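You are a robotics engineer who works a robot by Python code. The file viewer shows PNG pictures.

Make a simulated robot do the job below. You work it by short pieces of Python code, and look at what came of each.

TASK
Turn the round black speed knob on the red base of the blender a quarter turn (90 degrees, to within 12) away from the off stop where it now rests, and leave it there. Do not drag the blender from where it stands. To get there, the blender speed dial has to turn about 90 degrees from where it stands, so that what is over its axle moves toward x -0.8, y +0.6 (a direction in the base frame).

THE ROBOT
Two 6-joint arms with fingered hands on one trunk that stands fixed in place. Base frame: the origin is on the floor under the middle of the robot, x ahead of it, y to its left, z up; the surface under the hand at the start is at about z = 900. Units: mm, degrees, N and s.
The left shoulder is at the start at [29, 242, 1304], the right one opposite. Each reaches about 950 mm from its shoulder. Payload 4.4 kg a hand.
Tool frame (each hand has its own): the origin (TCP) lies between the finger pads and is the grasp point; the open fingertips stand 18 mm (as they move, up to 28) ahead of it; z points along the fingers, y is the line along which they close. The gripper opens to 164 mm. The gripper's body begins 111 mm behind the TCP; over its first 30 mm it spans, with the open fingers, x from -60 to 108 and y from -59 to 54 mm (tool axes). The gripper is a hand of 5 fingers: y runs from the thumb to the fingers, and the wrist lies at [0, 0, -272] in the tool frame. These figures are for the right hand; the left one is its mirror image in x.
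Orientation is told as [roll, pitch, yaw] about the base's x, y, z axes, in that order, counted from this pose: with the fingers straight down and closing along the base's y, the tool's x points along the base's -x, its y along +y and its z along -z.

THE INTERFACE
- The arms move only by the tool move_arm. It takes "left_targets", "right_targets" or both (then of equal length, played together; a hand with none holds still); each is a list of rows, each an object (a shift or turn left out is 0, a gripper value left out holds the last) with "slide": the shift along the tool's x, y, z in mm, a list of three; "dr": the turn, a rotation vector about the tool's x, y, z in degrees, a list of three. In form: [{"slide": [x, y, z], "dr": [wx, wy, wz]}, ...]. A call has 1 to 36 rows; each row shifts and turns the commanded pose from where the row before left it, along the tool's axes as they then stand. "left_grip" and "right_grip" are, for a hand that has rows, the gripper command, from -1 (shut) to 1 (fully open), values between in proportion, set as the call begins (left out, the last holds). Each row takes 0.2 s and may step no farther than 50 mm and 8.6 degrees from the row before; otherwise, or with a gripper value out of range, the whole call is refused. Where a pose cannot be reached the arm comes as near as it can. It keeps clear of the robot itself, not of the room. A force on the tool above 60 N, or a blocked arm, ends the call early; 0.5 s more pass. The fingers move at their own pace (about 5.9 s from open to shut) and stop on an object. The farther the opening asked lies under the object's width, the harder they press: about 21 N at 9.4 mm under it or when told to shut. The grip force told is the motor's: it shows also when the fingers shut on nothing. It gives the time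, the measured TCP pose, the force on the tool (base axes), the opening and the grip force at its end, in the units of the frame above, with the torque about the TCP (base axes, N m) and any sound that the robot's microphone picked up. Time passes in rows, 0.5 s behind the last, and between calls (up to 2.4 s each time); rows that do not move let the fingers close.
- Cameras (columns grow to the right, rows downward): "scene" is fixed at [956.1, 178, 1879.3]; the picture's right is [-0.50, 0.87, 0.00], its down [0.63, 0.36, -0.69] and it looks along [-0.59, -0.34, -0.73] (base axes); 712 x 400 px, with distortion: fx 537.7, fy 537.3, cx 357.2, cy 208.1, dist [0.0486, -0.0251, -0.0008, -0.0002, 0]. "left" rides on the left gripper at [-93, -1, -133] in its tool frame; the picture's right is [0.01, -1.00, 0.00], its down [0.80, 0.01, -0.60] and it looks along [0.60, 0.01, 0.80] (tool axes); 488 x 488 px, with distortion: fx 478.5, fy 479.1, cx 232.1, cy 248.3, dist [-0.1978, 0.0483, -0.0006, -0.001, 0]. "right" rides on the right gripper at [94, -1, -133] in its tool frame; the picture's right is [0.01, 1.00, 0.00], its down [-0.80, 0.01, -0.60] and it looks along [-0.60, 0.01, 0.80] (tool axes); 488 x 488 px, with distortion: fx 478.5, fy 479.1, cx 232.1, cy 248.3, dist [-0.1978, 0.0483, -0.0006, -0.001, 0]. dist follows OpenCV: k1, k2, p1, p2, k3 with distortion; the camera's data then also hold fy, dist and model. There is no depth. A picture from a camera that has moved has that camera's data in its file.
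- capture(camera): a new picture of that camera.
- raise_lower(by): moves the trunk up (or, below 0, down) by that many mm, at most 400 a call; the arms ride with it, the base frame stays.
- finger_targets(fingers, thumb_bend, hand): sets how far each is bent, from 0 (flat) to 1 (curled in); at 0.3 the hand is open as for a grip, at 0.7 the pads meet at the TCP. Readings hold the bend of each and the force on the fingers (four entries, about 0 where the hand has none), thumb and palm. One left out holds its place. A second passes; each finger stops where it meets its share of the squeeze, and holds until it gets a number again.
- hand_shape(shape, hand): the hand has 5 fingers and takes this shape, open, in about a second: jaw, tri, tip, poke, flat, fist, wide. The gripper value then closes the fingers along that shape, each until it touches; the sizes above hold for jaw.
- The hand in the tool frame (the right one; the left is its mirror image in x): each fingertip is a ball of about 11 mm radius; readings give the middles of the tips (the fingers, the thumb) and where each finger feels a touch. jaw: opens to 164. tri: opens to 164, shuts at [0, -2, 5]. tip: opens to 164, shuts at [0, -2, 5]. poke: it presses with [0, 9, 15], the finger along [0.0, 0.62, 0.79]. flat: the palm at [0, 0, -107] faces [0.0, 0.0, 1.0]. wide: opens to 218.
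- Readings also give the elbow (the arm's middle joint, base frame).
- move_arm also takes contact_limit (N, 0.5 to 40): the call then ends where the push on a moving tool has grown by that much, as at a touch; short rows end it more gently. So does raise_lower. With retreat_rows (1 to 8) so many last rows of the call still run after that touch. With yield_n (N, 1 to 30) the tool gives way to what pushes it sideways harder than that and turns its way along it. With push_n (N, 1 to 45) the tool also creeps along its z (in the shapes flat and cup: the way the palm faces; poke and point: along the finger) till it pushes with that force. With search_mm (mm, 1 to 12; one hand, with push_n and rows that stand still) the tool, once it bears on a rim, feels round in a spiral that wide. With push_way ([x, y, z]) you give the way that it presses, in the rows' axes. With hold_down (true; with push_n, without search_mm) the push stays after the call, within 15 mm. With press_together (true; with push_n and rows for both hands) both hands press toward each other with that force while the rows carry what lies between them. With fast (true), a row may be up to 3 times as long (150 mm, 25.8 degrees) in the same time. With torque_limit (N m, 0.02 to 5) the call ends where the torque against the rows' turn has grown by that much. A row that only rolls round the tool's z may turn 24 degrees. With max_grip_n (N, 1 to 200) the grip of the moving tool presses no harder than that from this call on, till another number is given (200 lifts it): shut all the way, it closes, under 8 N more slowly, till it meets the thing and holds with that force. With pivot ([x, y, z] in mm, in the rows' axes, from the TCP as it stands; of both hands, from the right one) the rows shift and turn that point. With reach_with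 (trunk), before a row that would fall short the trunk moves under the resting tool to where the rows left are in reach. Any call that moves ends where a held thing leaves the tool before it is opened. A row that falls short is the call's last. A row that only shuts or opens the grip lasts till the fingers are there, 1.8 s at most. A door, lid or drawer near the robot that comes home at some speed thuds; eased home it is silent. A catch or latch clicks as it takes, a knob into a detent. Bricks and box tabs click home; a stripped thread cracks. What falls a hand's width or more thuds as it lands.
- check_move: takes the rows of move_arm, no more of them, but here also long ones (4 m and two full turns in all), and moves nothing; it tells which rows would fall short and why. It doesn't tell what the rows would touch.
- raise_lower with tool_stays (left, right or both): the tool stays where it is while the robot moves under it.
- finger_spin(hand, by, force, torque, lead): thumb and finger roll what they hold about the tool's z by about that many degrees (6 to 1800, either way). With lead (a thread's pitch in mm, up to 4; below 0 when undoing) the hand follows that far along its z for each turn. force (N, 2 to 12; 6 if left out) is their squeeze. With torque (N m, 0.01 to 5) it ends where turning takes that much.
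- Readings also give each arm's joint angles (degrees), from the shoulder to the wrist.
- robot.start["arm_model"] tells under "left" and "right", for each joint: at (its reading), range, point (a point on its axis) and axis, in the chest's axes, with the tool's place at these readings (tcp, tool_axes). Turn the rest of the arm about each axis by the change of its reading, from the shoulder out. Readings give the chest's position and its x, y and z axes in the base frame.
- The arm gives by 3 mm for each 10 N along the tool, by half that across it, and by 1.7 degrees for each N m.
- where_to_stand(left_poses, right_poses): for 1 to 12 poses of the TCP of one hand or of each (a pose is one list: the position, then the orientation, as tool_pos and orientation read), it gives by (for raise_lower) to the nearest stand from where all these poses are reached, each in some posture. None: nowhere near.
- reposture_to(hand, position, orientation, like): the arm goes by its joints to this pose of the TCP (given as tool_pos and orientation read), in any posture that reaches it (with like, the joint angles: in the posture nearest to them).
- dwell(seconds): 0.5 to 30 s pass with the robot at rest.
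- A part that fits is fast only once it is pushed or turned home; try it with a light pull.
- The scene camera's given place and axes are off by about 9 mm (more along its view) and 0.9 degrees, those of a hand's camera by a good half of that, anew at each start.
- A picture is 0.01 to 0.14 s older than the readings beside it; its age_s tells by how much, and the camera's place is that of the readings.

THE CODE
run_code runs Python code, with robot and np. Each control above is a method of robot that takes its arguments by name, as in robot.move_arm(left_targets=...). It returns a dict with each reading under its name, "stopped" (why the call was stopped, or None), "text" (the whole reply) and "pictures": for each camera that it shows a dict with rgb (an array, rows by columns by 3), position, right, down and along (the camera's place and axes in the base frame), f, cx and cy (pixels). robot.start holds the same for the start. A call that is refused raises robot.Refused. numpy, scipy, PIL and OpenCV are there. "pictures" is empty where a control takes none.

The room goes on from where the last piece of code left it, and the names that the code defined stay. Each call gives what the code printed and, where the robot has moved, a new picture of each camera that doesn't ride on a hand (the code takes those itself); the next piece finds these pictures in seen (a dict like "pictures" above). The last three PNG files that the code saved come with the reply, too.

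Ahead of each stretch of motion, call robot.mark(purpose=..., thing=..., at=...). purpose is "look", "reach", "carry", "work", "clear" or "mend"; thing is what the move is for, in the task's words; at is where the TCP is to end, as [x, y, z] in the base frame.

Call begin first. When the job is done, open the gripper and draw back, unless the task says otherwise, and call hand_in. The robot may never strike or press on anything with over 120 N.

Request:
begin()

```text
The code runs in /workdir/runs/start0.
clock: 0.0
left_tool_pos: [290.8, 337.5, 1116.2]
left_orientation: [0.1, 0.1, 0.0]
left_wrist_force: [0.1, 0.0, -0.9]
left_moment: [0.01, 0.01, 0.0]
left_gripper_width: 163.8
left_grip_force: 0.0
left_shape: jaw
left_bend: [0.3, 0.3]
left_finger forces: [0.0, 0.0, 0.1, 0.1, 0.1, 0.1]
left_fingertips: [[-43.0, 93.6, 5.6], [-14.0, 93.6, 5.2], [13.9, 92.5, 6.4], [43.1, 92.8, 5.9], [0.2, -96.6, 3.1]]
left_joint angles: [18.2, 93.9, 0.0, 140.5, -74.1, 97.0, -33.7]
left_elbow: [81.3, 591.8, 1339.2]
right_tool_pos: [230.4, -867.9, 1116.4]
right_orientation: [0.1, 0.1, 0.0]
right_wrist_force: [0.0, -0.4, -0.2]
right_moment: [0.0, -0.02, -0.04]
right_gripper_width: 163.6
right_grip_force: 0.1
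right_shape: jaw
right_bend: [0.3, 0.3]
right_finger forces: [0.0, 0.0, 0.1, 0.1, 0.1, 0.1]
right_fingertips: [[43.1, 92.4, 7.8], [13.9, 92.5, 6.3], [-13.6, 93.0, 7.1], [-42.4, 93.7, 7.4], [0.2, -95.6, 4.4]]
right_joint angles: [-6.2, 100.3, 0.0, 39.2, -78.4, 93.8, 38.3]
right_elbow: [47.1, -592.7, 1361.8]
trunk travel left (down, up): [-555.0, 186.0]
chest position: [6.8, -1.3, 1302.8]
chest axes: [[0.9999, 0.0002, -0.012], [-0.0002, 1.0, 0.0021], [0.012, -0.0021, 0.9999]]
at 0 s; pictures: scene
```

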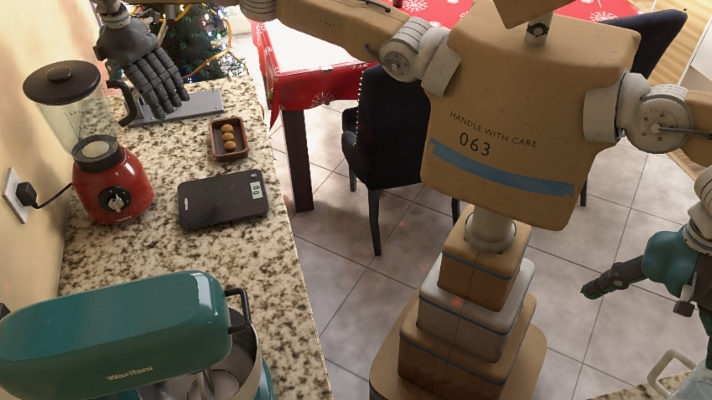

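```python
from PIL import Image
import cv2
print(robot.start.keys())
print(robot.start['arm_model'])
P={}
for c in ['scene','right','left']:
    r=robot.capture(camera=c)
    p=r['pictures'][c]
    P[c]=p
    print(c,{k:v for k,v in p.items() if k!='rgb'})
im=Image.fromarray(P['scene']['rgb'])
im.resize((1424,800),Image.LANCZOS).save('s.png')
im.crop((50,120,190,250)).resize((1120,1040),Image.BICUBIC).save('sc.png')
Image.fromarray(P['right']['rgb']).resize((976,976),Image.LANCZOS).save('r.png')
```

```text
dict_keys(['stopped', 'text', 'clock', 'left_tool_pos', 'left_orientation', 'left_wrist_force', 'left_moment', 'left_gripper_width', 'left_grip_force', 'left_shape', 'left_bend', 'left_finger forces', 'left_fingertips', 'left_joint angles', 'left_elbow', 'right_tool_pos', 'right_orientation', 'right_wrist_force', 'right_moment', 'right_gripper_width', 'right_grip_force', 'right_shape', 'right_bend', 'right_finger forces', 'right_fingertips', 'right_joint angles', 'right_elbow', 'trunk travel left (down, up)', 'chest position', 'chest axes', 'pictures', 'arm_model'])
{'left': {'at': [18.18, 93.93, 0.0, 140.49, -74.07, 97.01, -33.7], 'range': [[-66.0, 170.0], [-23.0, 147.0], [0.0, 0.0], [2.0, 144.0], [-164.0, 164.0], [-115.0, 115.0], [-172.0, 172.0]], 'point': [[16.3, 173.1, 0.7], [23.0, 244.8, 1.6], [30.5, 350.3, 9.8], [77.5, 593.6, 38.3], [158.8, 524.7, 60.7], [280.6, 341.5, 89.9], [281.4, 341.4, 34.9]], 'axis': [[0.0008, -0.956, -0.2935], [0.9493, -0.0916, 0.3009], [0.0, 0.0, 0.0], [0.3063, 0.0521, -0.9505], [-0.5489, 0.8254, -0.1316], [0.8319, 0.5548, 0.0098], [-0.0135, 0.0026, 0.9999]], 'slides': [False, False, False, False, False, False, False], 'tcp': [284.3, 340.8, -182.0], 'tool_axes': [[-0.9999, 0.0001, -0.0135], [0.0001, 1.0, -0.0026], [0.0135, -0.0026, -0.9999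]]}, 'right': {'at': [-6.17, 100.26, 0.0, 39.18, -78.43, 93.76, 38.31], 'range': [[-66.0, 170.0], [-23.0, 147.0], [0.0, 0.0], [2.0, 144.0], [-164.0, 164.0], [-115.0, 115.0], [-172.0, 172.0]], 'point': [[16.3, -167.7, 1.4], [14.0, -239.6, 1.7], [12.6, -344.0, 20.9], [39.9, -588.4, 62.6], [80.4, -688.5, 76.5], [217.6, -862.2, 93.6], [218.3, -862.4, 38.6]], 'axis': [[-0.0009, -0.9547, 0.2975], [-0.9945, 0.032, 0.0998], [0.0, 0.0, 0.0], [0.104, 0.1785, 0.9784], [0.6179, -0.7825, 0.0771], [0.7844, 0.6202, 0.0085], [0.0138, -0.0038, -0.9999]], 'slides': [False, False, False, False, False, False, False], 'tcp': [221.3, -863.2, -178.3], 'tool_axes': [[-0.9999, -0.0004, -0.0138], [-0.0004, 1.0, -0.0038], [0.0138, -0.0038, -0.9999]]}}
scene {'position': array([ 956.1,  178. , 1879.3]), 'right': array([-0.5001,  0.866 ,  0.    ]), 'down': array([ 0.6302,  0.3639, -0.6859]), 'along': array([-0.594 , -0.343 , -0.7277]), 'f': 537.7, 'cx': 357.2, 'cy': 208.1, 'fy': 537.3, 'dist': array([ 0.0486, -0.0251, -0.0008, -0.0002,  0.    ]), 'model': 'radial', 'age_s': 0.029}
right {'position': array([ 135.3, -869.2, 1247.7]), 'right': array([-1.200e-02,  9.999e-01,  1.000e-04]), 'down': array([0.8011, 0.0096, 0.5985]), 'along': array([ 0.5984,  0.0072, -0.8011]), 'f': 478.5, 'cx': 232.1, 'cy': 248.3, 'fy': 479.1, 'dist': array([-0.1978,  0.0483, -0.0006, -0.001 ,  0.    ]), 'model': 'radial', 'age_s': 0.053}
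left {'position': array([ 383.9,  333.9, 1249.7]), 'right': array([-0.013 , -0.9999, -0.0018]), 'down': array([-0.7992,  0.0093,  0.601 ]), 'along': array([-0.6009,  0.0092, -0.7993]), 'f': 478.5, 'cx': 232.1, 'cy': 248.3, 'fy': 479.1, 'dist': array([-0.1978,  0.0483, -0.0006, -0.001 ,  0.    ]), 'model': 'radial', 'age_s': 0.025}
at 0 s; pictures: s.png, sc.png, r.png
```

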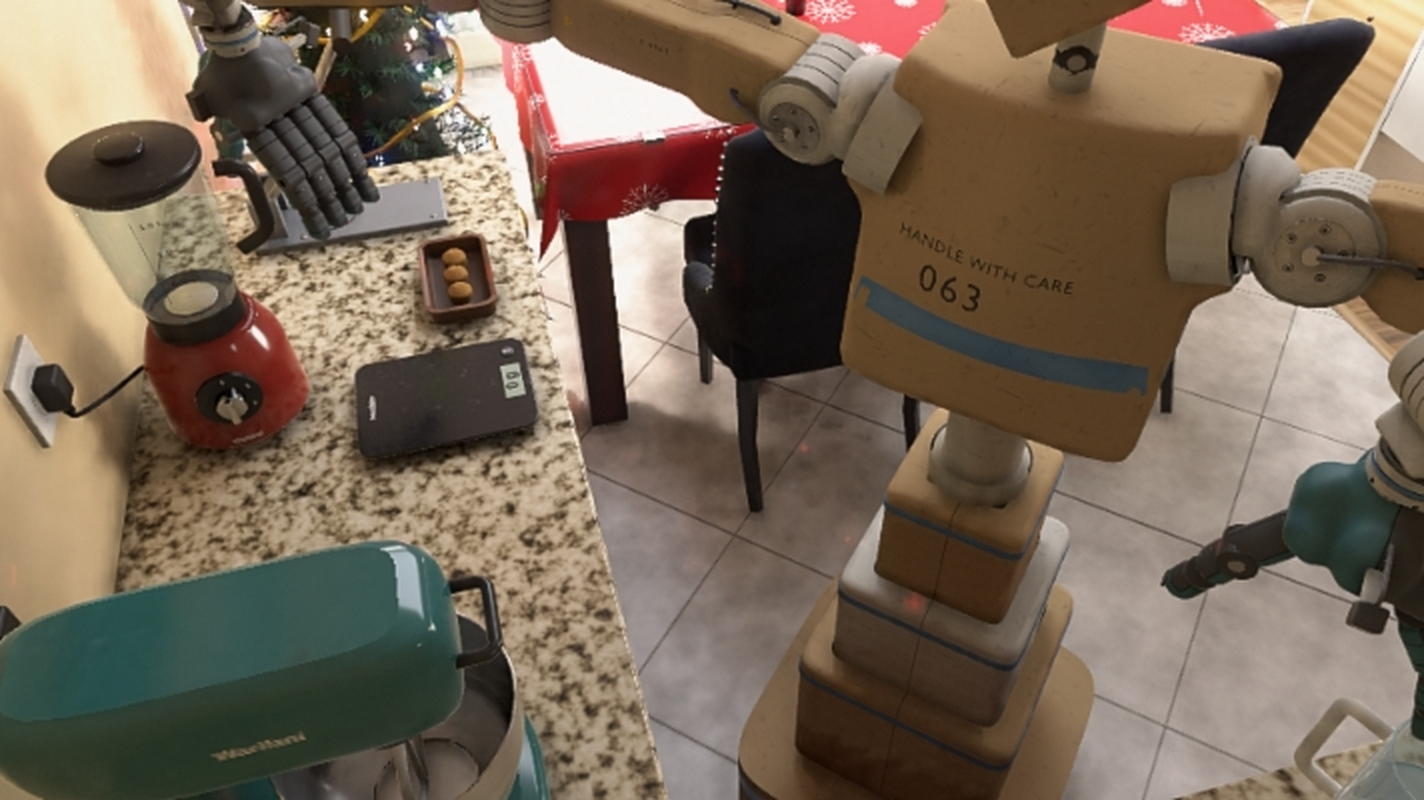

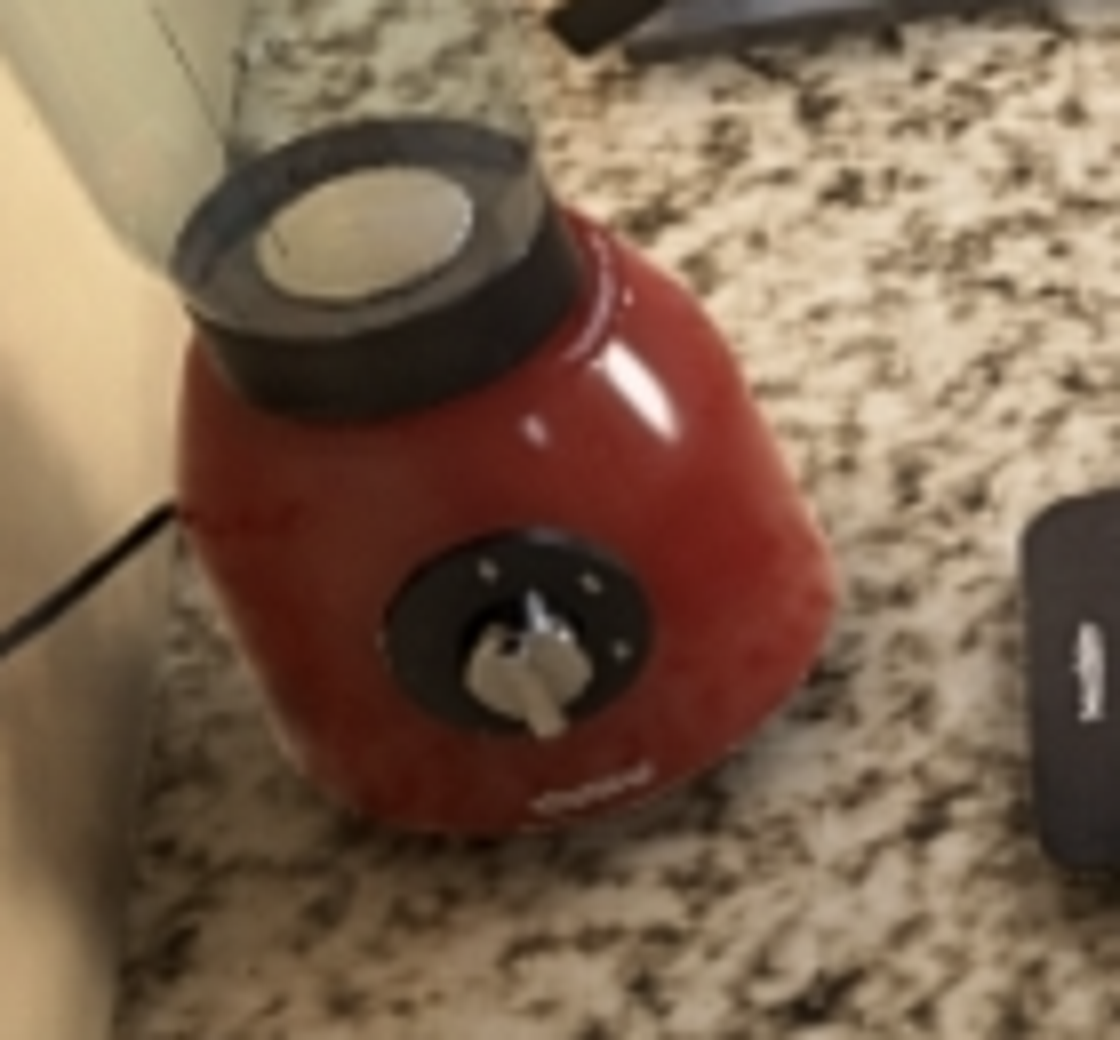

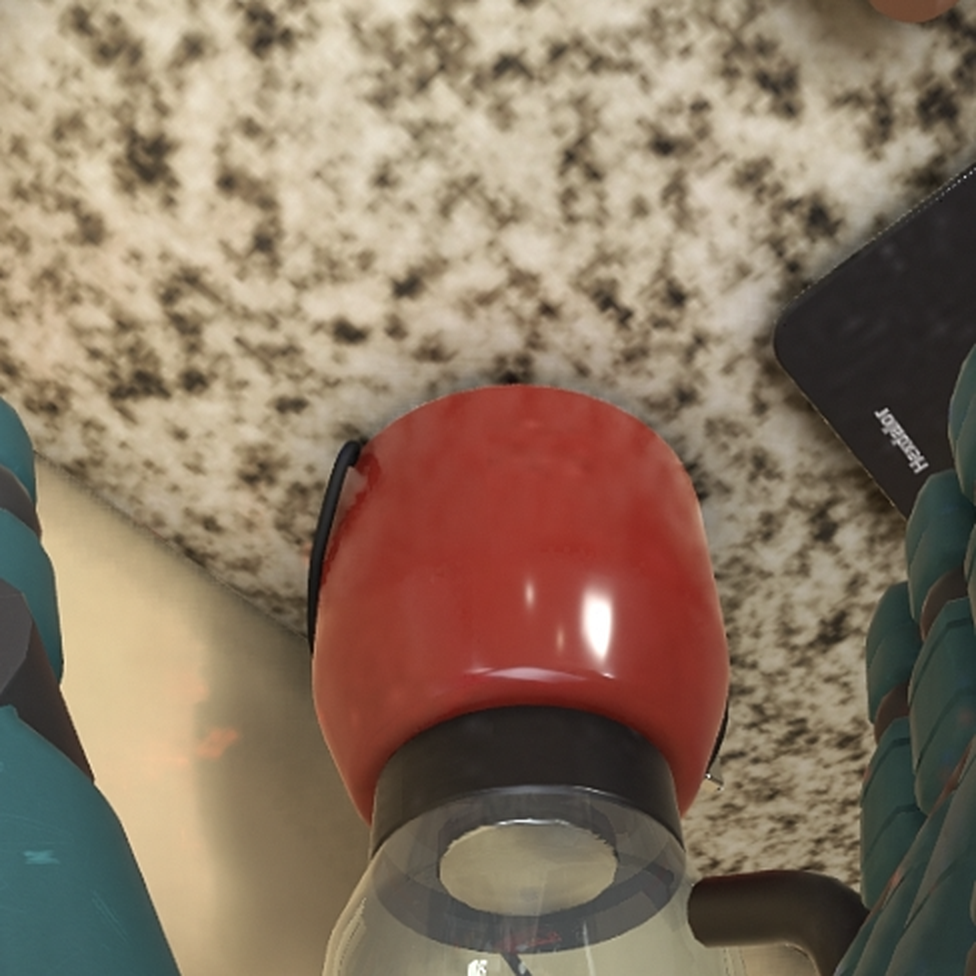

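```python
def ray(p,u,v):
    K=np.array([[p['f'],0,p['cx']],[0,p['fy'],p['cy']],[0,0,1]])
    x,y=cv2.undistortPointsIter(np.array([[[u,v]]],float),K,np.array(p['dist']),None,None,(3,100,1e-9))[0,0]
    d=np.array(p['right'])*x+np.array(p['down'])*y+np.array(p['along'])
    return np.array(p['position'],float),d/np.linalg.norm(d)
def onz(p,u,v,z):
    o,d=ray(p,u,v); return o+d*(z-o[2])/d[2]
def proj(p,X):
    X=np.atleast_2d(np.array(X,float))-p['position']
    c=np.stack([X@p['right'],X@p['down'],X@p['along']],1)
    K=np.array([[p['f'],0,p['cx']],[0,p['fy'],p['cy']],[0,0,1]])
    return cv2.projectPoints(c,np.zeros(3),np.zeros(3),K,np.array(p['dist']))[0][:,0]
def tri(*rs):
    A=np.zeros((3,3));b=np.zeros(3)
    for o,d in rs:
        M=np.eye(3)-np.outer(d,d);A+=M;b+=M@o
    X=np.linalg.solve(A,b)
    return X,[np.linalg.norm(np.cross(X-o,d)) for o,d in rs]
np.set_printoptions(precision=2,suppress=True)
S=P['scene'];R0=P['right']
print('counter edge',[onz(S,u/2,v/2,900) for u,v in [(503,155),(560,370),(600,540),(660,795)]])
print('wall',[onz(S,u/2,v/2,900) for u,v in [(140,400),(115,590)]],[onz(R0,u/2,v/2,900) for u,v in [(40,455),(300,635)]])
print('scale',[onz(S,u/2,v/2,918) for u,v in [(355,365),(525,335),(540,425),(360,462)]],onz(R0,775/2,335/2,918))
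print('logo',tri(ray(S,373/2,408/2),ray(R0,902/2,440/2)))
print('jar floor',tri(ray(S,50+365/8-.5,120+232/8-.5),ray(R0,528/2,867/2)))
print('knob',tri(ray(S,50+535/8-.5,120+600/8-.5),ray(R0,718/2,780/2)))
for z in [940,960,980]:
    print(z,onz(S,50+528/8-.5,120+675/8-.5,z))
print('mixer',[onz(S,u/2,v/2,1250) for u,v in [(0,680),(400,545),(450,600),(460,700),(495,590)]])
Image.fromarray(R0['rgb']).crop((320,330,400,410)).resize((960,960),Image.BICUBIC).save('r.png')
Image.fromarray(P['left']['rgb']).save('l.png')
Image.fromarray(S['rgb']).crop((90,178,140,222)).resize((1000,880),Image.LANCZOS).save('sc.png')
```

```text
counter edge [array([-174.34, -868.45,  900.  ]), array([ 185.66, -499.12,  900.  ]), array([ 387.55, -299.28,  900.  ]), array([604.38, -83.85, 900.  ])]
wall [array([ 493.1 , -921.12,  900.  ]), array([ 700.96, -712.17,  900.  ])] [array([  373.72, -1059.96,   900.  ]), array([ 484.74, -949.39,  900.  ])]
scale [array([ 323.43, -718.05,  918.  ]), array([ 168.84, -565.24,  918.  ]), array([ 290.38, -451.57,  918.  ]), array([ 443.91, -598.65,  918.  ])] [ 301.29 -745.45  918.  ]
logo (array([ 359.58, -665.04,  898.22]), [np.float64(2.8013107045962213), np.float64(2.8013107045961765)])
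jar floor (array([ 427.64, -837.39, 1061.39]), [np.float64(8.601721374371174), np.float64(8.601721374371438)])
knob (array([ 474.48, -748.46,  992.73]), [np.float64(6.544492696289947), np.float64(6.5444926962898515)])
940 [ 467.24 -773.19  940.  ]
960 [ 477.65 -752.93  960.  ]
980 [ 488.06 -732.68  980.  ]
mixer [array([ 874.91, -399.83, 1250.  ]), array([ 666.  , -250.74, 1250.  ]), array([ 684.79, -189.36, 1250.  ]), array([ 740.74, -134.67, 1250.  ]), array([ 662.88, -167.63, 1250.  ])]
at 0 s; pictures: r.png, l.png, sc.png
```

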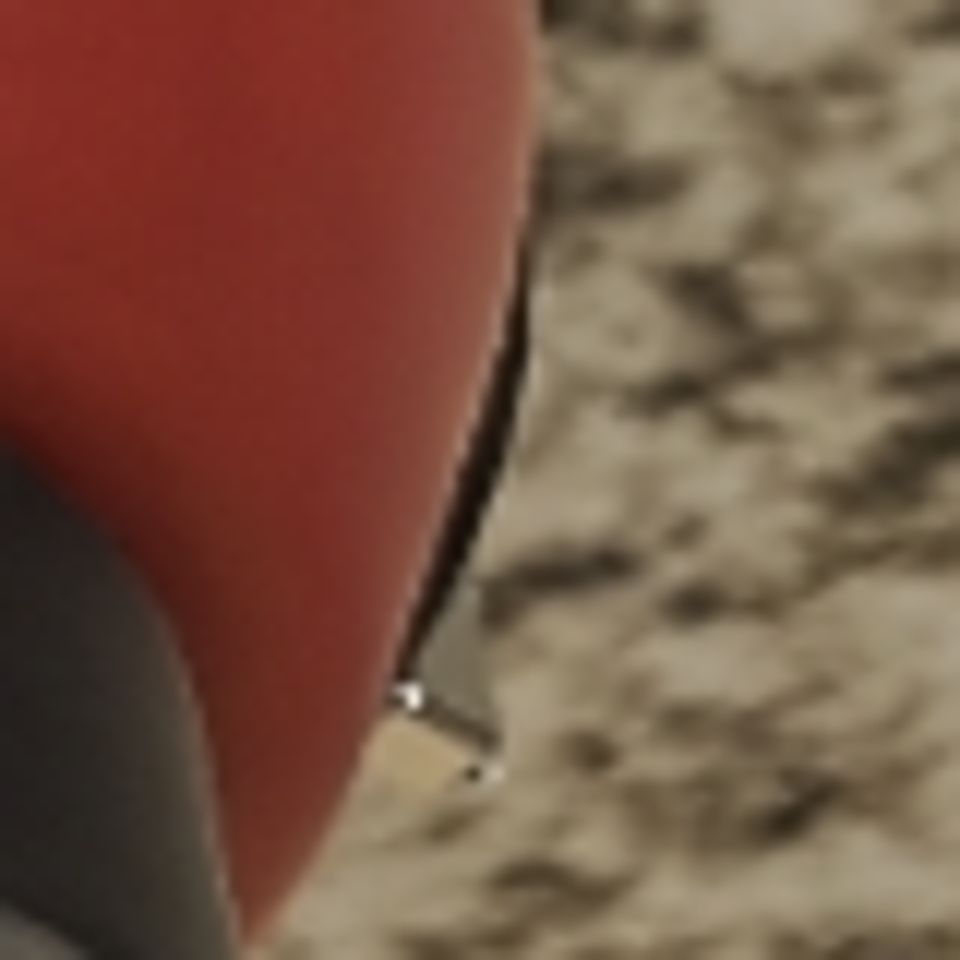

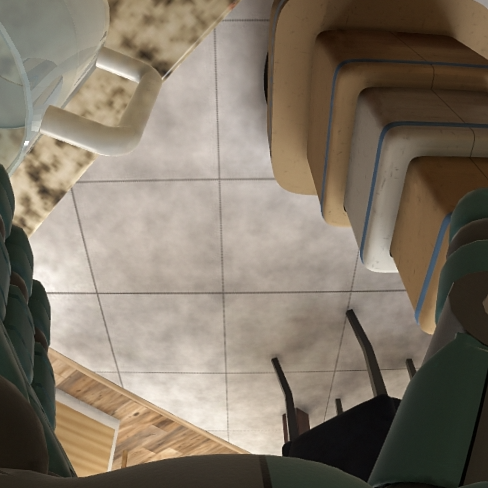

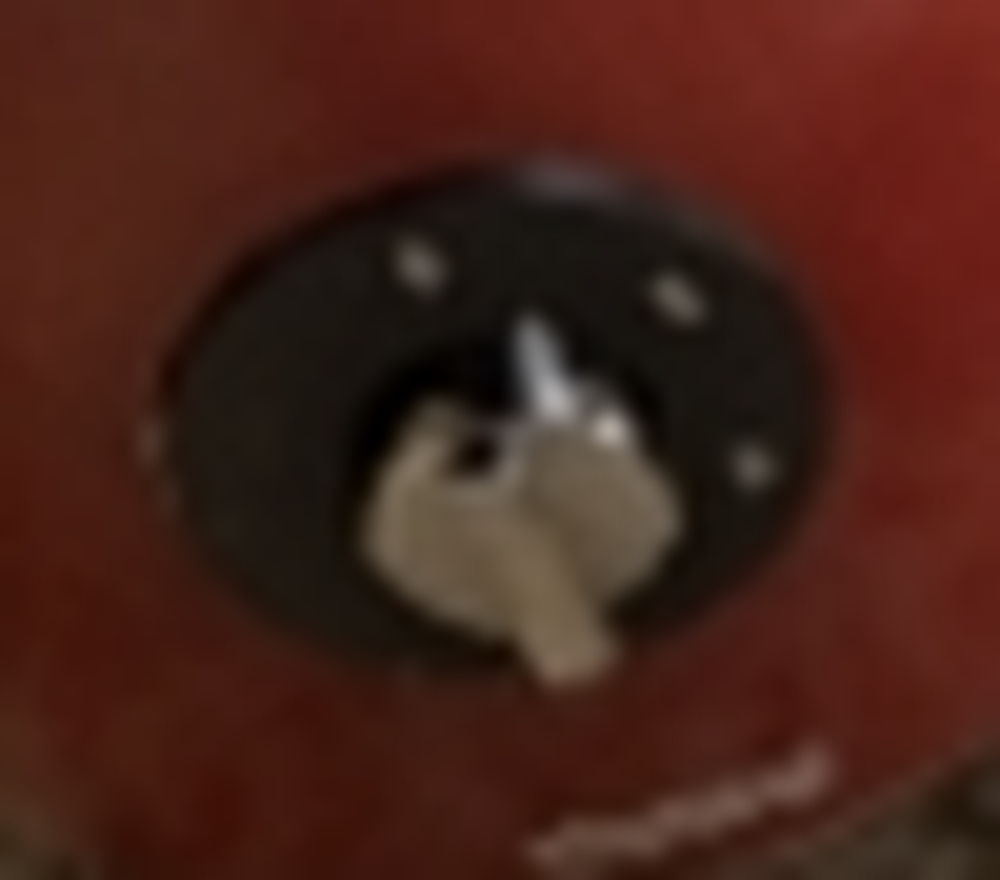

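```python
from scipy.spatial.transform import Rotation as Rot
from scipy.optimize import least_squares
AM=robot.start['arm_model']['right']
C0=np.array(robot.start['chest position']);CA=np.array(robot.start['chest axes']).T
R00=np.diag([-1.,1,-1])
def ori2R(o): return Rot.from_euler('xyz',o,degrees=True).as_matrix()@R00
def R2ori(R): return Rot.from_matrix(R@R00.T).as_euler('xyz',degrees=True)
pts=np.array(AM['point']);axs=np.array(AM['axis']);q0=np.array(AM['at']);rng=np.array(AM['range'])
TA=np.array(AM['tool_axes']).T
def fk(q,dz=0):
    R=np.eye(3);t=np.zeros(3);J=[]
    for i in range(7):
        J.append(R@pts[i]+t)
        if i==2: continue
        Ri=Rot.from_rotvec(axs[i]/np.linalg.norm(axs[i])*np.radians(q[i]-q0[i])).as_matrix()
        t=t+R@(pts[i]-Ri@pts[i]);R=R@Ri
    c=C0+[0,0,dz]
    return CA@(R@np.array(AM['tcp'])+t)+c, CA@R@TA, np.array(J)@CA.T+c
idx=[0,1,3,4,5,6]
def ik(p,R,dz,qs):
    def f(x):
        q=np.zeros(7);q[idx]=x
        a,b,_=fk(q,dz)
        return np.r_[a-p,300*Rot.from_matrix(b@R.T).as_rotvec()]
    s=least_squares(f,np.clip(np.array(qs,float)[idx],rng[idx,0]+.1,rng[idx,1]-.1),bounds=(rng[idx,0],rng[idx,1]),max_nfev=60)
    q=np.zeros(7);q[idx]=s.x
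    return q,np.linalg.norm(s.fun)
print(fk(q0))
n=np.array([.6,.8,0]);s_=np.array([-.8,.6,0]);up=np.array([0,0,1.])
K0=np.array([483,-745,965.])
def toolR(z,xhint):
    z=z/np.linalg.norm(z);x=xhint-z*(xhint@z);x/=np.linalg.norm(x)
    return np.stack([x,np.cross(z,x),z],1)
rs=np.random.RandomState(0)
for side,el in [(0,0),(0,15),(8,8),(15,10),(20,20)]:
  w=n+np.tan(np.radians(side))*s_+np.tan(np.radians(el))*up
  R=toolR(-w,up)
  for dz in [0,-100,-200,-300]:
    sol=[]
    for k in range(5):
        q,e=ik(K0,R,dz,q0 if k==0 else rs.uniform(rng[:,0],rng[:,1]))
        sol.append((round(e,1),tuple(np.round(q).astype(int).tolist()),tuple(np.round(fk(q,dz)[2][3]).astype(int).tolist())))
    print(side,el,dz,sorted(set(sol))[:2])
  print(robot.where_to_stand(right_poses=[list(K0)+list(R2ori(R))]))
```

```text
(array([ 226.11, -864.08, 1120.05]), array([[-1., -0.,  0.],
       [-0.,  1., -0.],
       [-0., -0., -1.]]), array([[  23.15, -169.  , 1303.65],
       [  20.87, -240.9 , 1303.83],
       [  19.72, -345.34, 1322.82],
       [  47.56, -589.82, 1363.68],
       [  88.25, -689.94, 1376.88],
       [ 225.67, -863.65, 1391.97],
       [ 225.71, -863.74, 1336.97]]))
0 0 0 [(np.float64(54.1), (51, 30, 0, 10, 124, 96, 23), (326, -372, 1149)), (np.float64(109.4), (34, 32, 0, 50, -55, -107, 172), (251, -407, 1080))]
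0 0 -100 [(np.float64(24.0), (57, 34, 0, 10, 121, 100, 16), (342, -380, 1091)), (np.float64(62.4), (41, 35, 0, 47, -58, -109, 172), (279, -414, 1016))]
0 0 -200 [(np.float64(2.6), (65, 37, 0, 10, -63, -103, -172), (355, -387, 1038)), (np.float64(22.6), (50, 38, 0, 40, -61, -110, 172), (312, -415, 968))]
0 0 -300 [(np.float64(0.0), (62, 41, 0, 31, 114, 108, -11), (341, -412, 935)), (np.float64(21.5), (76, 40, 0, 2, -68, -102, -172), (367, -383, 1008))]
solution.py:74: UserWarning: Gimbal lock detected. Setting third angle to zero since it is not possible to uniquely determine all angles.
{'stopped': None, 'text': 'by: None', 'by': None, 'pictures': {}}
0 15 0 [(np.float64(30.6), (55, 34, 0, 10, -44, -94, -159), (335, -383, 1177)), (np.float64(30.7), (55, 34, 0, 10, 136, 94, 21), (335, -383, 1177))]
0 15 -100 [(np.float64(6.6), (62, 37, 0, 10, -47, -99, -167), (350, -390, 1123)), (np.float64(6.7), (62, 37, 0, 10, 133, 99, 13), (350, -390, 1123))]
0 15 -200 [(np.float64(0.0), (60, 41, 0, 30, 132, 109, -2), (336, -414, 1023)), (np.float64(13.2), (55, 42, 0, 41, -47, -112, 172), (320, -426, 999))]
0 15 -300 [(np.float64(0.0), (66, 44, 0, 34, -53, -112, 167), (342, -421, 963)), (np.float64(0.0), (66, 44, 0, 34, 127, 112, -13), (342, -421, 963))]
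{'stopped': None, 'text': 'by: None', 'by': None, 'pictures': {}}
8 8 0 [(np.float64(16.4), (52, 31, 0, 10, -53, -91, -158), (329, -375, 1157)), (np.float64(16.4), (52, 31, 0, 10, 127, 91, 22), (329, -375, 1157))]
8 8 -100 [(np.float64(0.0), (47, 35, 0, 35, 128, 102, 4), (305, -404, 1044)), (np.float64(34.9), (39, 37, 0, 53, -50, -107, 172), (269, -424, 1013))]
8 8 -200 [(np.float64(0.0), (47, 40, 0, 49, -53, -109, 170), (298, -428, 959)), (np.float64(29.1), (71, 38, 0, 2, -58, -96, -170), (365, -380, 1076))]
8 8 -300 [(np.float64(0.0), (53, 44, 0, 54, -55, -111, 158), (310, -440, 899)), (np.float64(0.0), (53, 44, 0, 54, 125, 111, -22), (310, -440, 899))]
{'stopped': None, 'text': 'by: -200.0', 'by': -200.0, 'pictures': {}}
15 10 0 [(np.float64(0.0), (42, 31, 0, 30, 129, 93, 13), (288, -391, 1108)), (np.float64(6.8), (56, 31, 0, 2, -55, -84, -155), (340, -368, 1173))]
15 10 -100 [(np.float64(0.0), (38, 36, 0, 53, 131, 103, -3), (263, -423, 1006)), (np.float64(16.1), (36, 37, 0, 59, -48, -104, 172), (252, -430, 1000))]
15 10 -200 [(np.float64(0.0), (40, 42, 0, 63, 132, 108, -16), (268, -446, 935)), (np.float64(54.1), (71, 38, 0, 2, -58, -92, -172), (366, -380, 1078))]
15 10 -300 [(np.float64(0.0), (47, 46, 0, 67, -49, -111, 154), (285, -458, 879)), (np.float64(0.0), (47, 46, 0, 67, 131, 111, -26), (285, -458, 879))]
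{'stopped': None, 'text': 'by: -500.0', 'by': -500.0, 'pictures': {}}
20 20 0 [(np.float64(0.0), (33, 35, 0, 53, 141, 96, 2), (240, -421, 1081)), (np.float64(41.3), (29, 37, 0, 63, -36, -99, 172), (221, -435, 1075))]
20 20 -100 [(np.float64(0.0), (33, 41, 0, 66, -36, -105, 171), (237, -449, 1004)), (np.float64(0.0), (33, 41, 0, 66, 144, 105, -9), (237, -449, 1004))]
20 20 -200 [(np.float64(78.7), (73, 39, 0, 2, -51, -89, -172), (366, -383, 1091)), (np.float64(109.1), (-43, 147, 0, 95, 74, -66, -134), (189, -456, 1325))]
20 20 -300 [(np.float64(0.0), (46, 51, 0, 73, -36, -114, 151), (273, -479, 892)), (np.float64(0.0), (46, 51, 0, 73, 144, 114, -29), (273, -479, 892))]
{'stopped': None, 'text': 'by: -200.0', 'by': -200.0, 'pictures': {}}
at 0 s; pictures: scene
```

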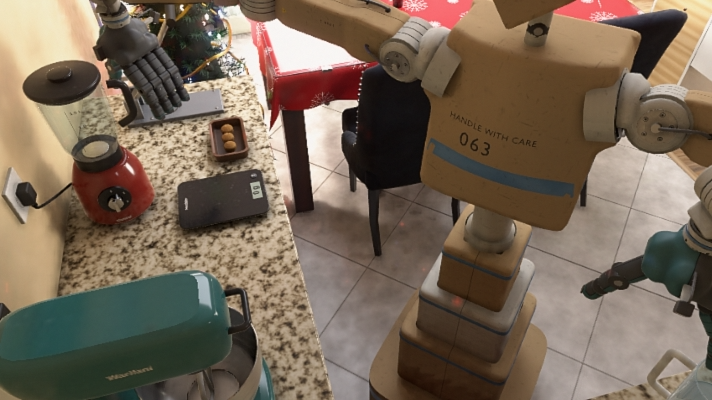

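```python
L0=P['left']
print('left counter edge',[onz(L0,u,v,895) for u,v in [(240,2),(165,80),(95,160),(25,232)]],[onz(S,u/2,v/2,895) for u,v in [(1205,797),(1380,745)]])
print('jug handle',tri(ray(L0,150,75),ray(S,1305/2,755/2)),tri(ray(L0,122,142),ray(S,1345/2,708/2)))
print('blender handle',tri(ray(S,266/2,228/2),ray(R0,835/2,915/2)))
for z in [1240,1260,1280]: print('lid',onz(S,124/2,165/2,z),onz(S,200/2,150/2,z), 'htop',onz(S,248/2,172/2,z-50))
im=cv2.resize(S['rgb'],None,fx=2,fy=2,interpolation=cv2.INTER_CUBIC)
for h in ['left','right']:
    R=ori2R(robot.start[h+'_orientation']);t=np.array(robot.start[h+'_tool_pos'])
    for u,v in proj(S,np.array(robot.start[h+'_fingertips'])@R.T+t):
        cv2.circle(im,(int(u*2+.5),int(v*2+.5)),3,(0,255,0),-1)
Image.fromarray(im).save('s.png')
def ortho(p,z,x0=0,x1=1000,y0=-1100,y1=-100,st=1):
    xs=np.arange(x1,x0,-st);ys=np.arange(y1,y0,-st)
    Y,X=np.meshgrid(ys,xs)
    Q=np.stack([X.ravel(),Y.ravel(),np.full(X.size,z)],1)
    uv=proj(p,Q).astype(np.float32)
    D=Q-p['position'];c=(D@p['along'])/np.linalg.norm(D,axis=1)
    uv[c<0.72]=-10
    uv=uv.reshape(*X.shape,2)
    return cv2.remap(p['rgb'],uv[...,0],uv[...,1],cv2.INTER_LINEAR)
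Image.fromarray(np.hstack([ortho(S,890),ortho(R0,890)])).save('o.png')
```

```text
left counter edge [array([331.22, 329.61, 895.  ]), array([275.61, 386.24, 895.  ]), array([210.27, 450.73, 895.  ]), array([138.57, 532.17, 895.  ])] [array([347.35, 355.69, 895.  ]), array([209.65, 487.82, 895.  ])]
jug handle (array([300.11, 399.02, 957.79]), [np.float64(13.024099588304885), np.float64(13.024099588305074)]) (array([ 276.7 ,  408.34, 1010.45]), [np.float64(12.21188742730803), np.float64(12.211887427308136)])
blender handle (array([ 346.2 , -769.82, 1130.25]), [np.float64(6.301714760853121), np.float64(6.301714760853325)])
lid [ 430.56 -826.56 1240.  ] [ 371.84 -782.2  1240.  ] htop [ 330.   -779.05 1190.  ]
lid [ 447.   -795.14 1260.  ] [ 390.12 -752.16 1260.  ] htop [ 348.17 -751.28 1210.  ]
lid [ 463.44 -763.71 1280.  ] [ 408.4  -722.12 1280.  ] htop [ 366.33 -723.51 1230.  ]
at 0 s; pictures: s.png, o.png
```

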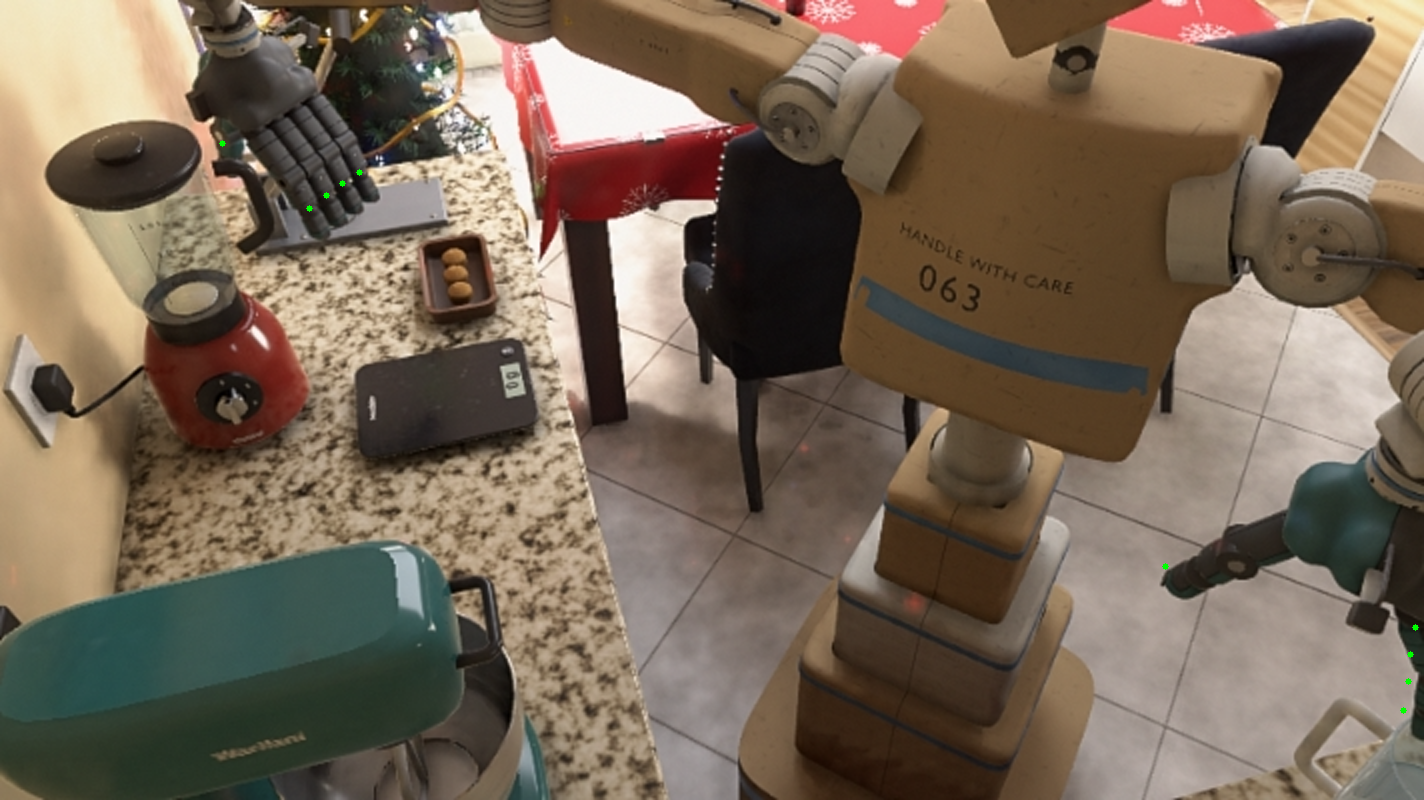

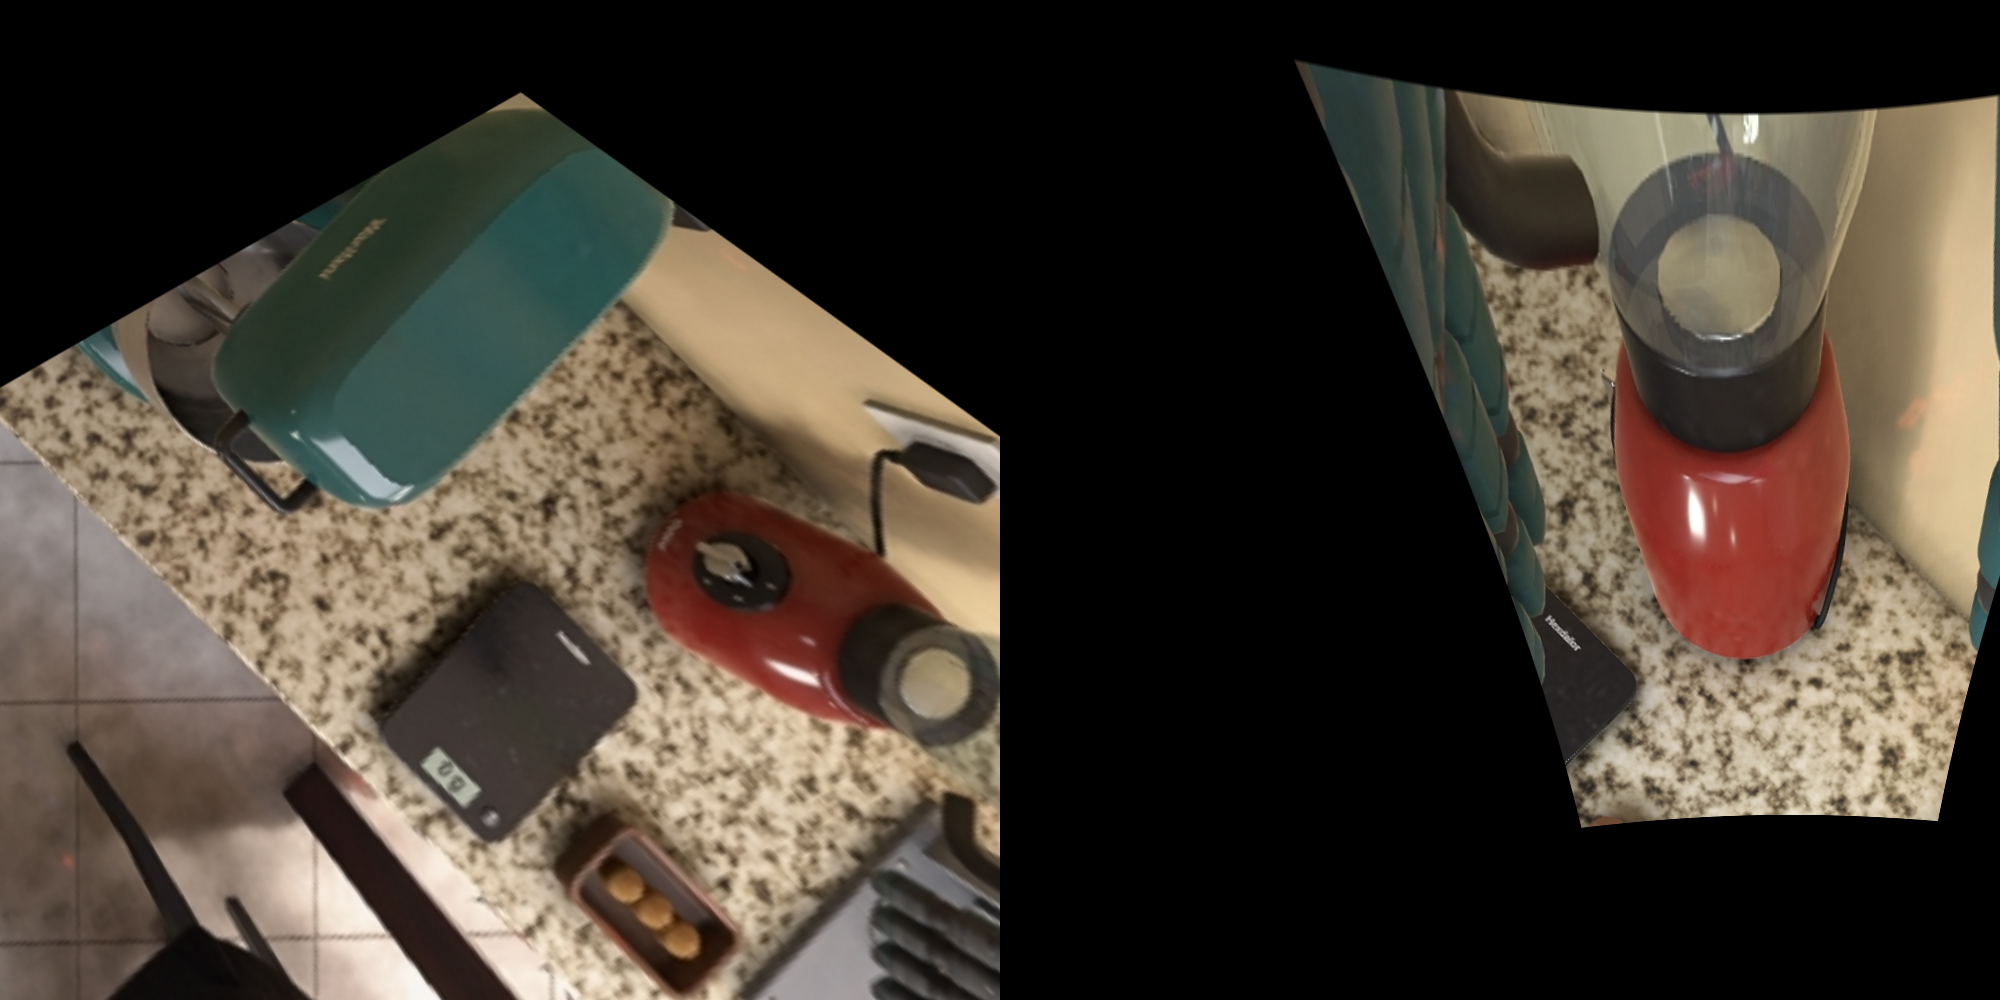

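```python
def adj(p,x):
    q=dict(p);Rr=Rot.from_rotvec(np.radians(x[:3])).as_matrix()
    for k in ['right','down','along']: q[k]=Rr@p[k]
    q['position']=p['position']+x[3:6];return q
def tipsW(r,h='right'):
    return np.array(r[h+'_fingertips'])@ori2R(r[h+'_orientation']).T+np.array(r[h+'_tool_pos'])
W=np.vstack([tipsW(robot.start)[:4],tipsW(robot.start,'left')[4]])
obs=np.array([(369,191),(353,203),(337,215),(319,227),(1178,584)])/2-.25
def f(x):
    q=adj(S,x)
    a=tri(ray(q,373/2,408/2),ray(R0,902/2,440/2));b=tri(ray(q,50+365/8-.5,120+232/8-.5),ray(R0,528/2,867/2))
    return np.r_[(proj(q,W)-obs).ravel()/1.0,x[:3]/.6,x[3:]/6,a[1][0]/2,b[1][0]/2]
s=least_squares(f,np.zeros(6));xs_=s.x;print(s.x,s.fun)
S2=adj(S,xs_)
print('logo',tri(ray(S2,373/2,408/2),ray(R0,902/2,440/2)))
print('jar floor',tri(ray(S2,50+365/8-.5,120+232/8-.5),ray(R0,528/2,867/2)))
print('bar top',tri(ray(S2,90+485/20-.5,178+485/20-.5),ray(R0,320+492/12-.5,330+770/12-.5)))
print('blender handle',tri(ray(S2,266/2,228/2),ray(R0,835/2,915/2)))
print('jug handle',tri(ray(L0,150,75),ray(S2,1305/2,755/2)),tri(ray(L0,122,142),ray(S2,1345/2,708/2)))
for z in [950,960,970,980]: print(z,onz(S2,90+525/20-.5,178+570/20-.5,z),onz(S2,90+497/20-.5,178+425/20-.5,z))
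print('counter edge',[onz(S2,u/2,v/2,900) for u,v in [(503,155),(560,370),(600,540),(660,795)]])
print('scale',[onz(S2,u/2,v/2,918) for u,v in [(355,365),(525,335),(540,425),(360,462)]],onz(R0,775/2,335/2,918))
print('mixer',[onz(S2,u/2,v/2,1230) for u,v in [(20,625),(400,545),(450,600),(460,700),(495,590)]])
for z in [1240,1260,1280]: print('lid',onz(S2,124/2,165/2,z),onz(S2,200/2,150/2,z), 'htop',onz(S2,248/2,172/2,z-50))
print('stand',[onz(S2,u/2,v/2,905) for u,v in [(255,250),(447,222),(440,178)]])
Image.fromarray(S['rgb']).crop((80,0,280,140)).resize((1200,840),Image.LANCZOS).save('sc.png')
```

```text
[-0.72  0.48  0.13 -1.03 -2.76  1.46] [-0.09  0.28 -0.47 -0.32 -0.23 -0.28  0.43  0.04 -0.09  0.04 -1.2   0.8
  0.22 -0.17 -0.46  0.24  0.36  0.31]
logo (array([ 350.61, -677.72,  916.5 ]), [np.float64(0.7182609289435594), np.float64(0.7182609289437166)])
jar floor (array([ 418.32, -844.95, 1074.84]), [np.float64(0.6139837091672127), np.float64(0.6139837091669672)])
bar top (array([ 479.67, -752.85,  999.24]), [np.float64(0.9585954296465301), np.float64(0.9585954296464557)])
blender handle (array([ 334.21, -782.26, 1142.18]), [np.float64(1.1820850865530674), np.float64(1.1820850865528358)])
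jug handle (array([305.66, 386.75, 981.22]), [np.float64(4.900412378957852), np.float64(4.900412378957761)]) (array([ 293.08,  391.71, 1047.13]), [np.float64(5.271072479766765), np.float64(5.27107247976663)])
950 [ 461.3  -790.59  950.  ] [ 445.41 -812.59  950.  ]
960 [ 466.6  -780.22  960.  ] [ 450.88 -801.98  960.  ]
970 [ 471.91 -769.84  970.  ] [ 456.36 -791.36  970.  ]
980 [ 477.21 -759.46  980.  ] [ 461.83 -780.75  980.  ]
counter edge [array([-209.85, -912.77,  900.  ]), array([ 164.68, -527.68,  900.  ]), array([ 372.09, -321.79,  900.  ]), array([ 592.85, -101.85,  900.  ])]
scale [array([ 304.19, -751.64,  918.  ]), array([ 146.8 , -595.77,  918.  ]), array([ 272.08, -478.03,  918.  ]), array([ 428.09, -627.55,  918.  ])] [ 301.29 -745.45  918.  ]
mixer [array([ 831.45, -465.58, 1230.  ]), array([ 646.8 , -282.64, 1230.  ]), array([ 666.75, -217.73, 1230.  ]), array([ 725.54, -159.8 , 1230.  ]), array([ 643.83, -195.02, 1230.  ])]
lid [ 410.79 -868.62 1240.  ] [ 350.27 -822.98 1240.  ] htop [ 307.83 -818.81 1190.  ]
lid [ 427.78 -836.03 1260.  ] [ 369.15 -791.82 1260.  ] htop [ 326.57 -790.03 1210.  ]
lid [ 444.77 -803.45 1280.  ] [ 388.03 -760.66 1280.  ] htop [ 345.31 -761.24 1230.  ]
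stand [array([  182.43, -1064.93,   905.  ]), array([ -13.36, -866.44,  905.  ]), array([-100.26, -953.06,  905.  ])]
at 0 s; pictures: sc.png
```

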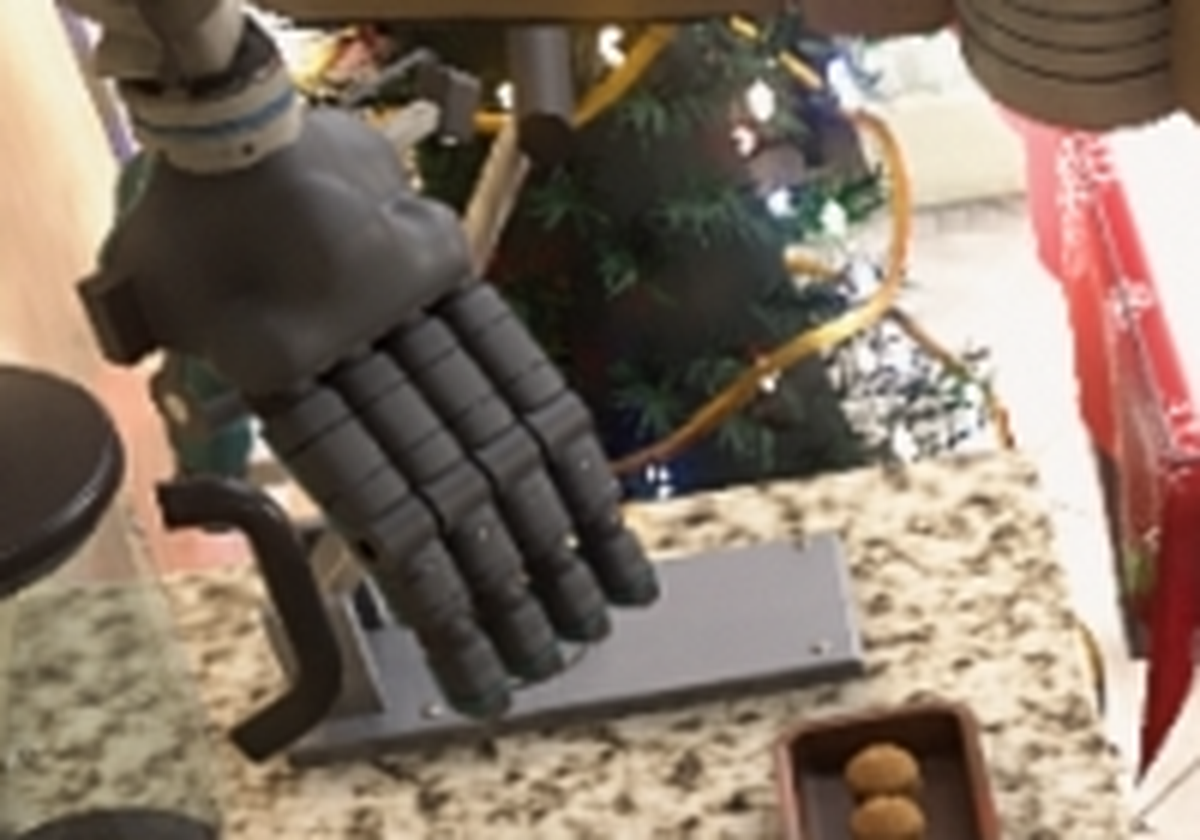

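```python
class Arm:
    def __init__(s,h):
        A=robot.start['arm_model'][h];s.pts=np.array(A['point']);s.axs=np.array(A['axis']);s.q0=np.array(A['at']);s.rng=np.array(A['range']);s.TA=np.array(A['tool_axes']).T;s.tcp=np.array(A['tcp'])
    def fk(s,q,dz=0):
        R=np.eye(3);t=np.zeros(3);J=[]
        for i in range(7):
            J.append(R@s.pts[i]+t)
            if i==2: continue
            Ri=cv2.Rodrigues(s.axs[i]/np.linalg.norm(s.axs[i])*np.radians(q[i]-s.q0[i]))[0]
            t=t+R@(s.pts[i]-Ri@s.pts[i]);R=R@Ri
        c=C0+[0,0,dz]
        return CA@(R@s.tcp+t)+c, CA@R@s.TA, np.array(J)@CA.T+c
    def ik(s,p,R,dz,qs):
        def f(x):
            q=np.zeros(7);q[idx]=x
            a,b,_=s.fk(q,dz)
            return np.r_[a-p,300*Rot.from_matrix(b@R.T).as_rotvec()]
        r=least_squares(f,np.clip(np.array(qs,float)[idx],s.rng[idx,0]+.1,s.rng[idx,1]-.1),bounds=(s.rng[idx,0],s.rng[idx,1]),max_nfev=60)
        q=np.zeros(7);q[idx]=r.x
        return q,np.linalg.norm(r.fun)
AL,AR=Arm('left'),Arm('right')
pl,Rl,_=AL.fk(AL.q0);q=AL.q0
for dz in range(0,-301,-30):
    q,e=AL.ik(pl,Rl,dz,q);print(dz,q.round(),round(e,1))
az=np.radians(55);n=np.array([np.cos(az),np.sin(az),0]);s_=np.array([-n[1],n[0],0]);K0=np.array([479,-756,981.])
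for side,el in [(0,0),(0,5),(3,3),(5,5),(0,15),(0,25)]:
  w=n+np.tan(np.radians(side))*s_+np.tan(np.radians(el))*up
  R=toolR(-w,up)
  for dz in [-50,-100,-150,-200,-250]:
    q,e=AR.ik(K0,R,dz,[50,38,0,35,125,104,0]);print(side,el,dz,q.round(),round(e,1),AR.fk(q,dz)[2][3].round())
```

```text
0 [ 18.  94.   0. 140. -74.  97. -34.] 0.0
-30 [ 22.  99.   0. 139. -68.  96. -35.] 0.0
-60 [ 27. 100.   0. 137. -64.  99. -35.] 0.0
-90 [ 35.  96.   0. 134. -61. 107. -33.] 0.0
-120 [ 42.  91.   0. 132. -58. 115. -28.] 0.0
-150 [ 45.  94.   0. 129. -54. 115. -30.] 7.4
-180 [ 48.  98.   0. 126. -51. 115. -33.] 16.5
-210 [ 50. 101.   0. 123. -48. 115. -35.] 27.1
-240 [ 51. 105.   0. 120. -46. 115. -38.] 39.0
-270 [ 52. 109.   0. 117. -44. 115. -42.] 52.1
-300 [ 26. 147.   0. 106. -27.  98. -73.] 23.7
0 0 -50 [ 55.  33.   0.  10. 121.  97.  19.] 28.1 [ 334. -383. 1124.]
0 0 -100 [ 58.  35.   0.  10. 120.  99.  15.] 14.6 [ 342. -386. 1097.]
0 0 -150 [ 61.  37.   0.  10. 118. 100.  11.] 3.5 [ 349. -390. 1070.]
0 0 -200 [ 57.  39.   0.  26. 118. 105.  -1.] 0.0 [ 333. -408. 1003.]
0 0 -250 [ 57.  41.   0.  34. 117. 107.  -9.] 0.0 [ 328. -419.  959.]
0 5 -50 [ 56.  34.   0.  10. 126.  96.  18.] 21.3 [ 338. -385. 1135.]
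0 5 -100 [ 60.  36.   0.  10. 124.  98.  14.] 8.9 [ 345. -389. 1108.]
0 5 -150 [ 60.  38.   0.  18. 123. 102.   7.] 0.0 [ 341. -399. 1063.]
0 5 -200 [ 57.  40.   0.  31. 123. 107.  -4.] 0.0 [ 329. -415. 1004.]
0 5 -250 [ 58.  42.   0.  36. 121. 108. -10.] 0.0 [ 328. -423.  966.]
3 3 -50 [ 55.  34.   0.  10. 123.  95.  18.] 14.3 [ 336. -383. 1128.]
3 3 -100 [ 59.  35.   0.  10. 122.  97.  14.] 1.2 [ 343. -387. 1101.]
3 3 -150 [ 51.  38.   0.  32. 122. 104.   1.] 0.0 [ 317. -411. 1021.]
3 3 -200 [ 51.  40.   0.  40. 122. 107.  -7.] 0.0 [ 312. -423.  977.]
3 3 -250 [ 53.  42.   0.  44. 121. 108. -14.] 0.0 [ 314. -431.  942.]
5 5 -50 [ 56.  34.   0.  10. 124.  94.  18.] 5.1 [ 336. -384. 1130.]
5 5 -100 [ 49.  36.   0.  30. 125. 101.   5.] 0.0 [ 312. -405. 1056.]
5 5 -150 [ 48.  38.   0.  40. 125. 105.  -3.] 0.0 [ 303. -420. 1006.]
5 5 -200 [ 49.  41.   0.  46. 124. 107. -10.] 0.0 [ 302. -430.  967.]
5 5 -250 [ 51.  43.   0.  50. 123. 109. -16.] 0.0 [ 305. -437.  935.]
0 15 -50 [ 59.  36.   0.  10. 134.  95.  15.] 8.8 [ 342. -392. 1156.]
0 15 -100 [ 59.  38.   0.  18. 134. 100.   8.] 0.0 [ 338. -403. 1109.]
0 15 -150 [ 56.  41.   0.  31. 134. 107.  -1.] 0.0 [ 325. -419. 1051.]
0 15 -200 [ 57.  43.   0.  37. 132. 109.  -7.] 0.0 [ 324. -427. 1013.]
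0 15 -250 [ 60.  45.   0.  39. 131. 111. -12.] 0.0 [ 328. -432.  984.]
0 25 -50 [ 57.  39.   0.  19. 145.  98.  10.] 0.0 [ 331. -411. 1153.]
0 25 -100 [ 54.  42.   0.  32. 145. 105.   2.] 0.0 [ 318. -427. 1097.]
0 25 -150 [ 55.  44.   0.  38. 144. 110.  -3.] 0.0 [ 317. -436. 1059.]
0 25 -200 [ 58.  46.   0.  40. 143. 112.  -8.] 0.0 [ 320. -441. 1029.]
0 25 -250 [ 62.  47.   0.  40. 140. 113. -13.] 0.0 [ 326. -441. 1004.]
at 0 s; pictures: none, as the robot has not moved
```

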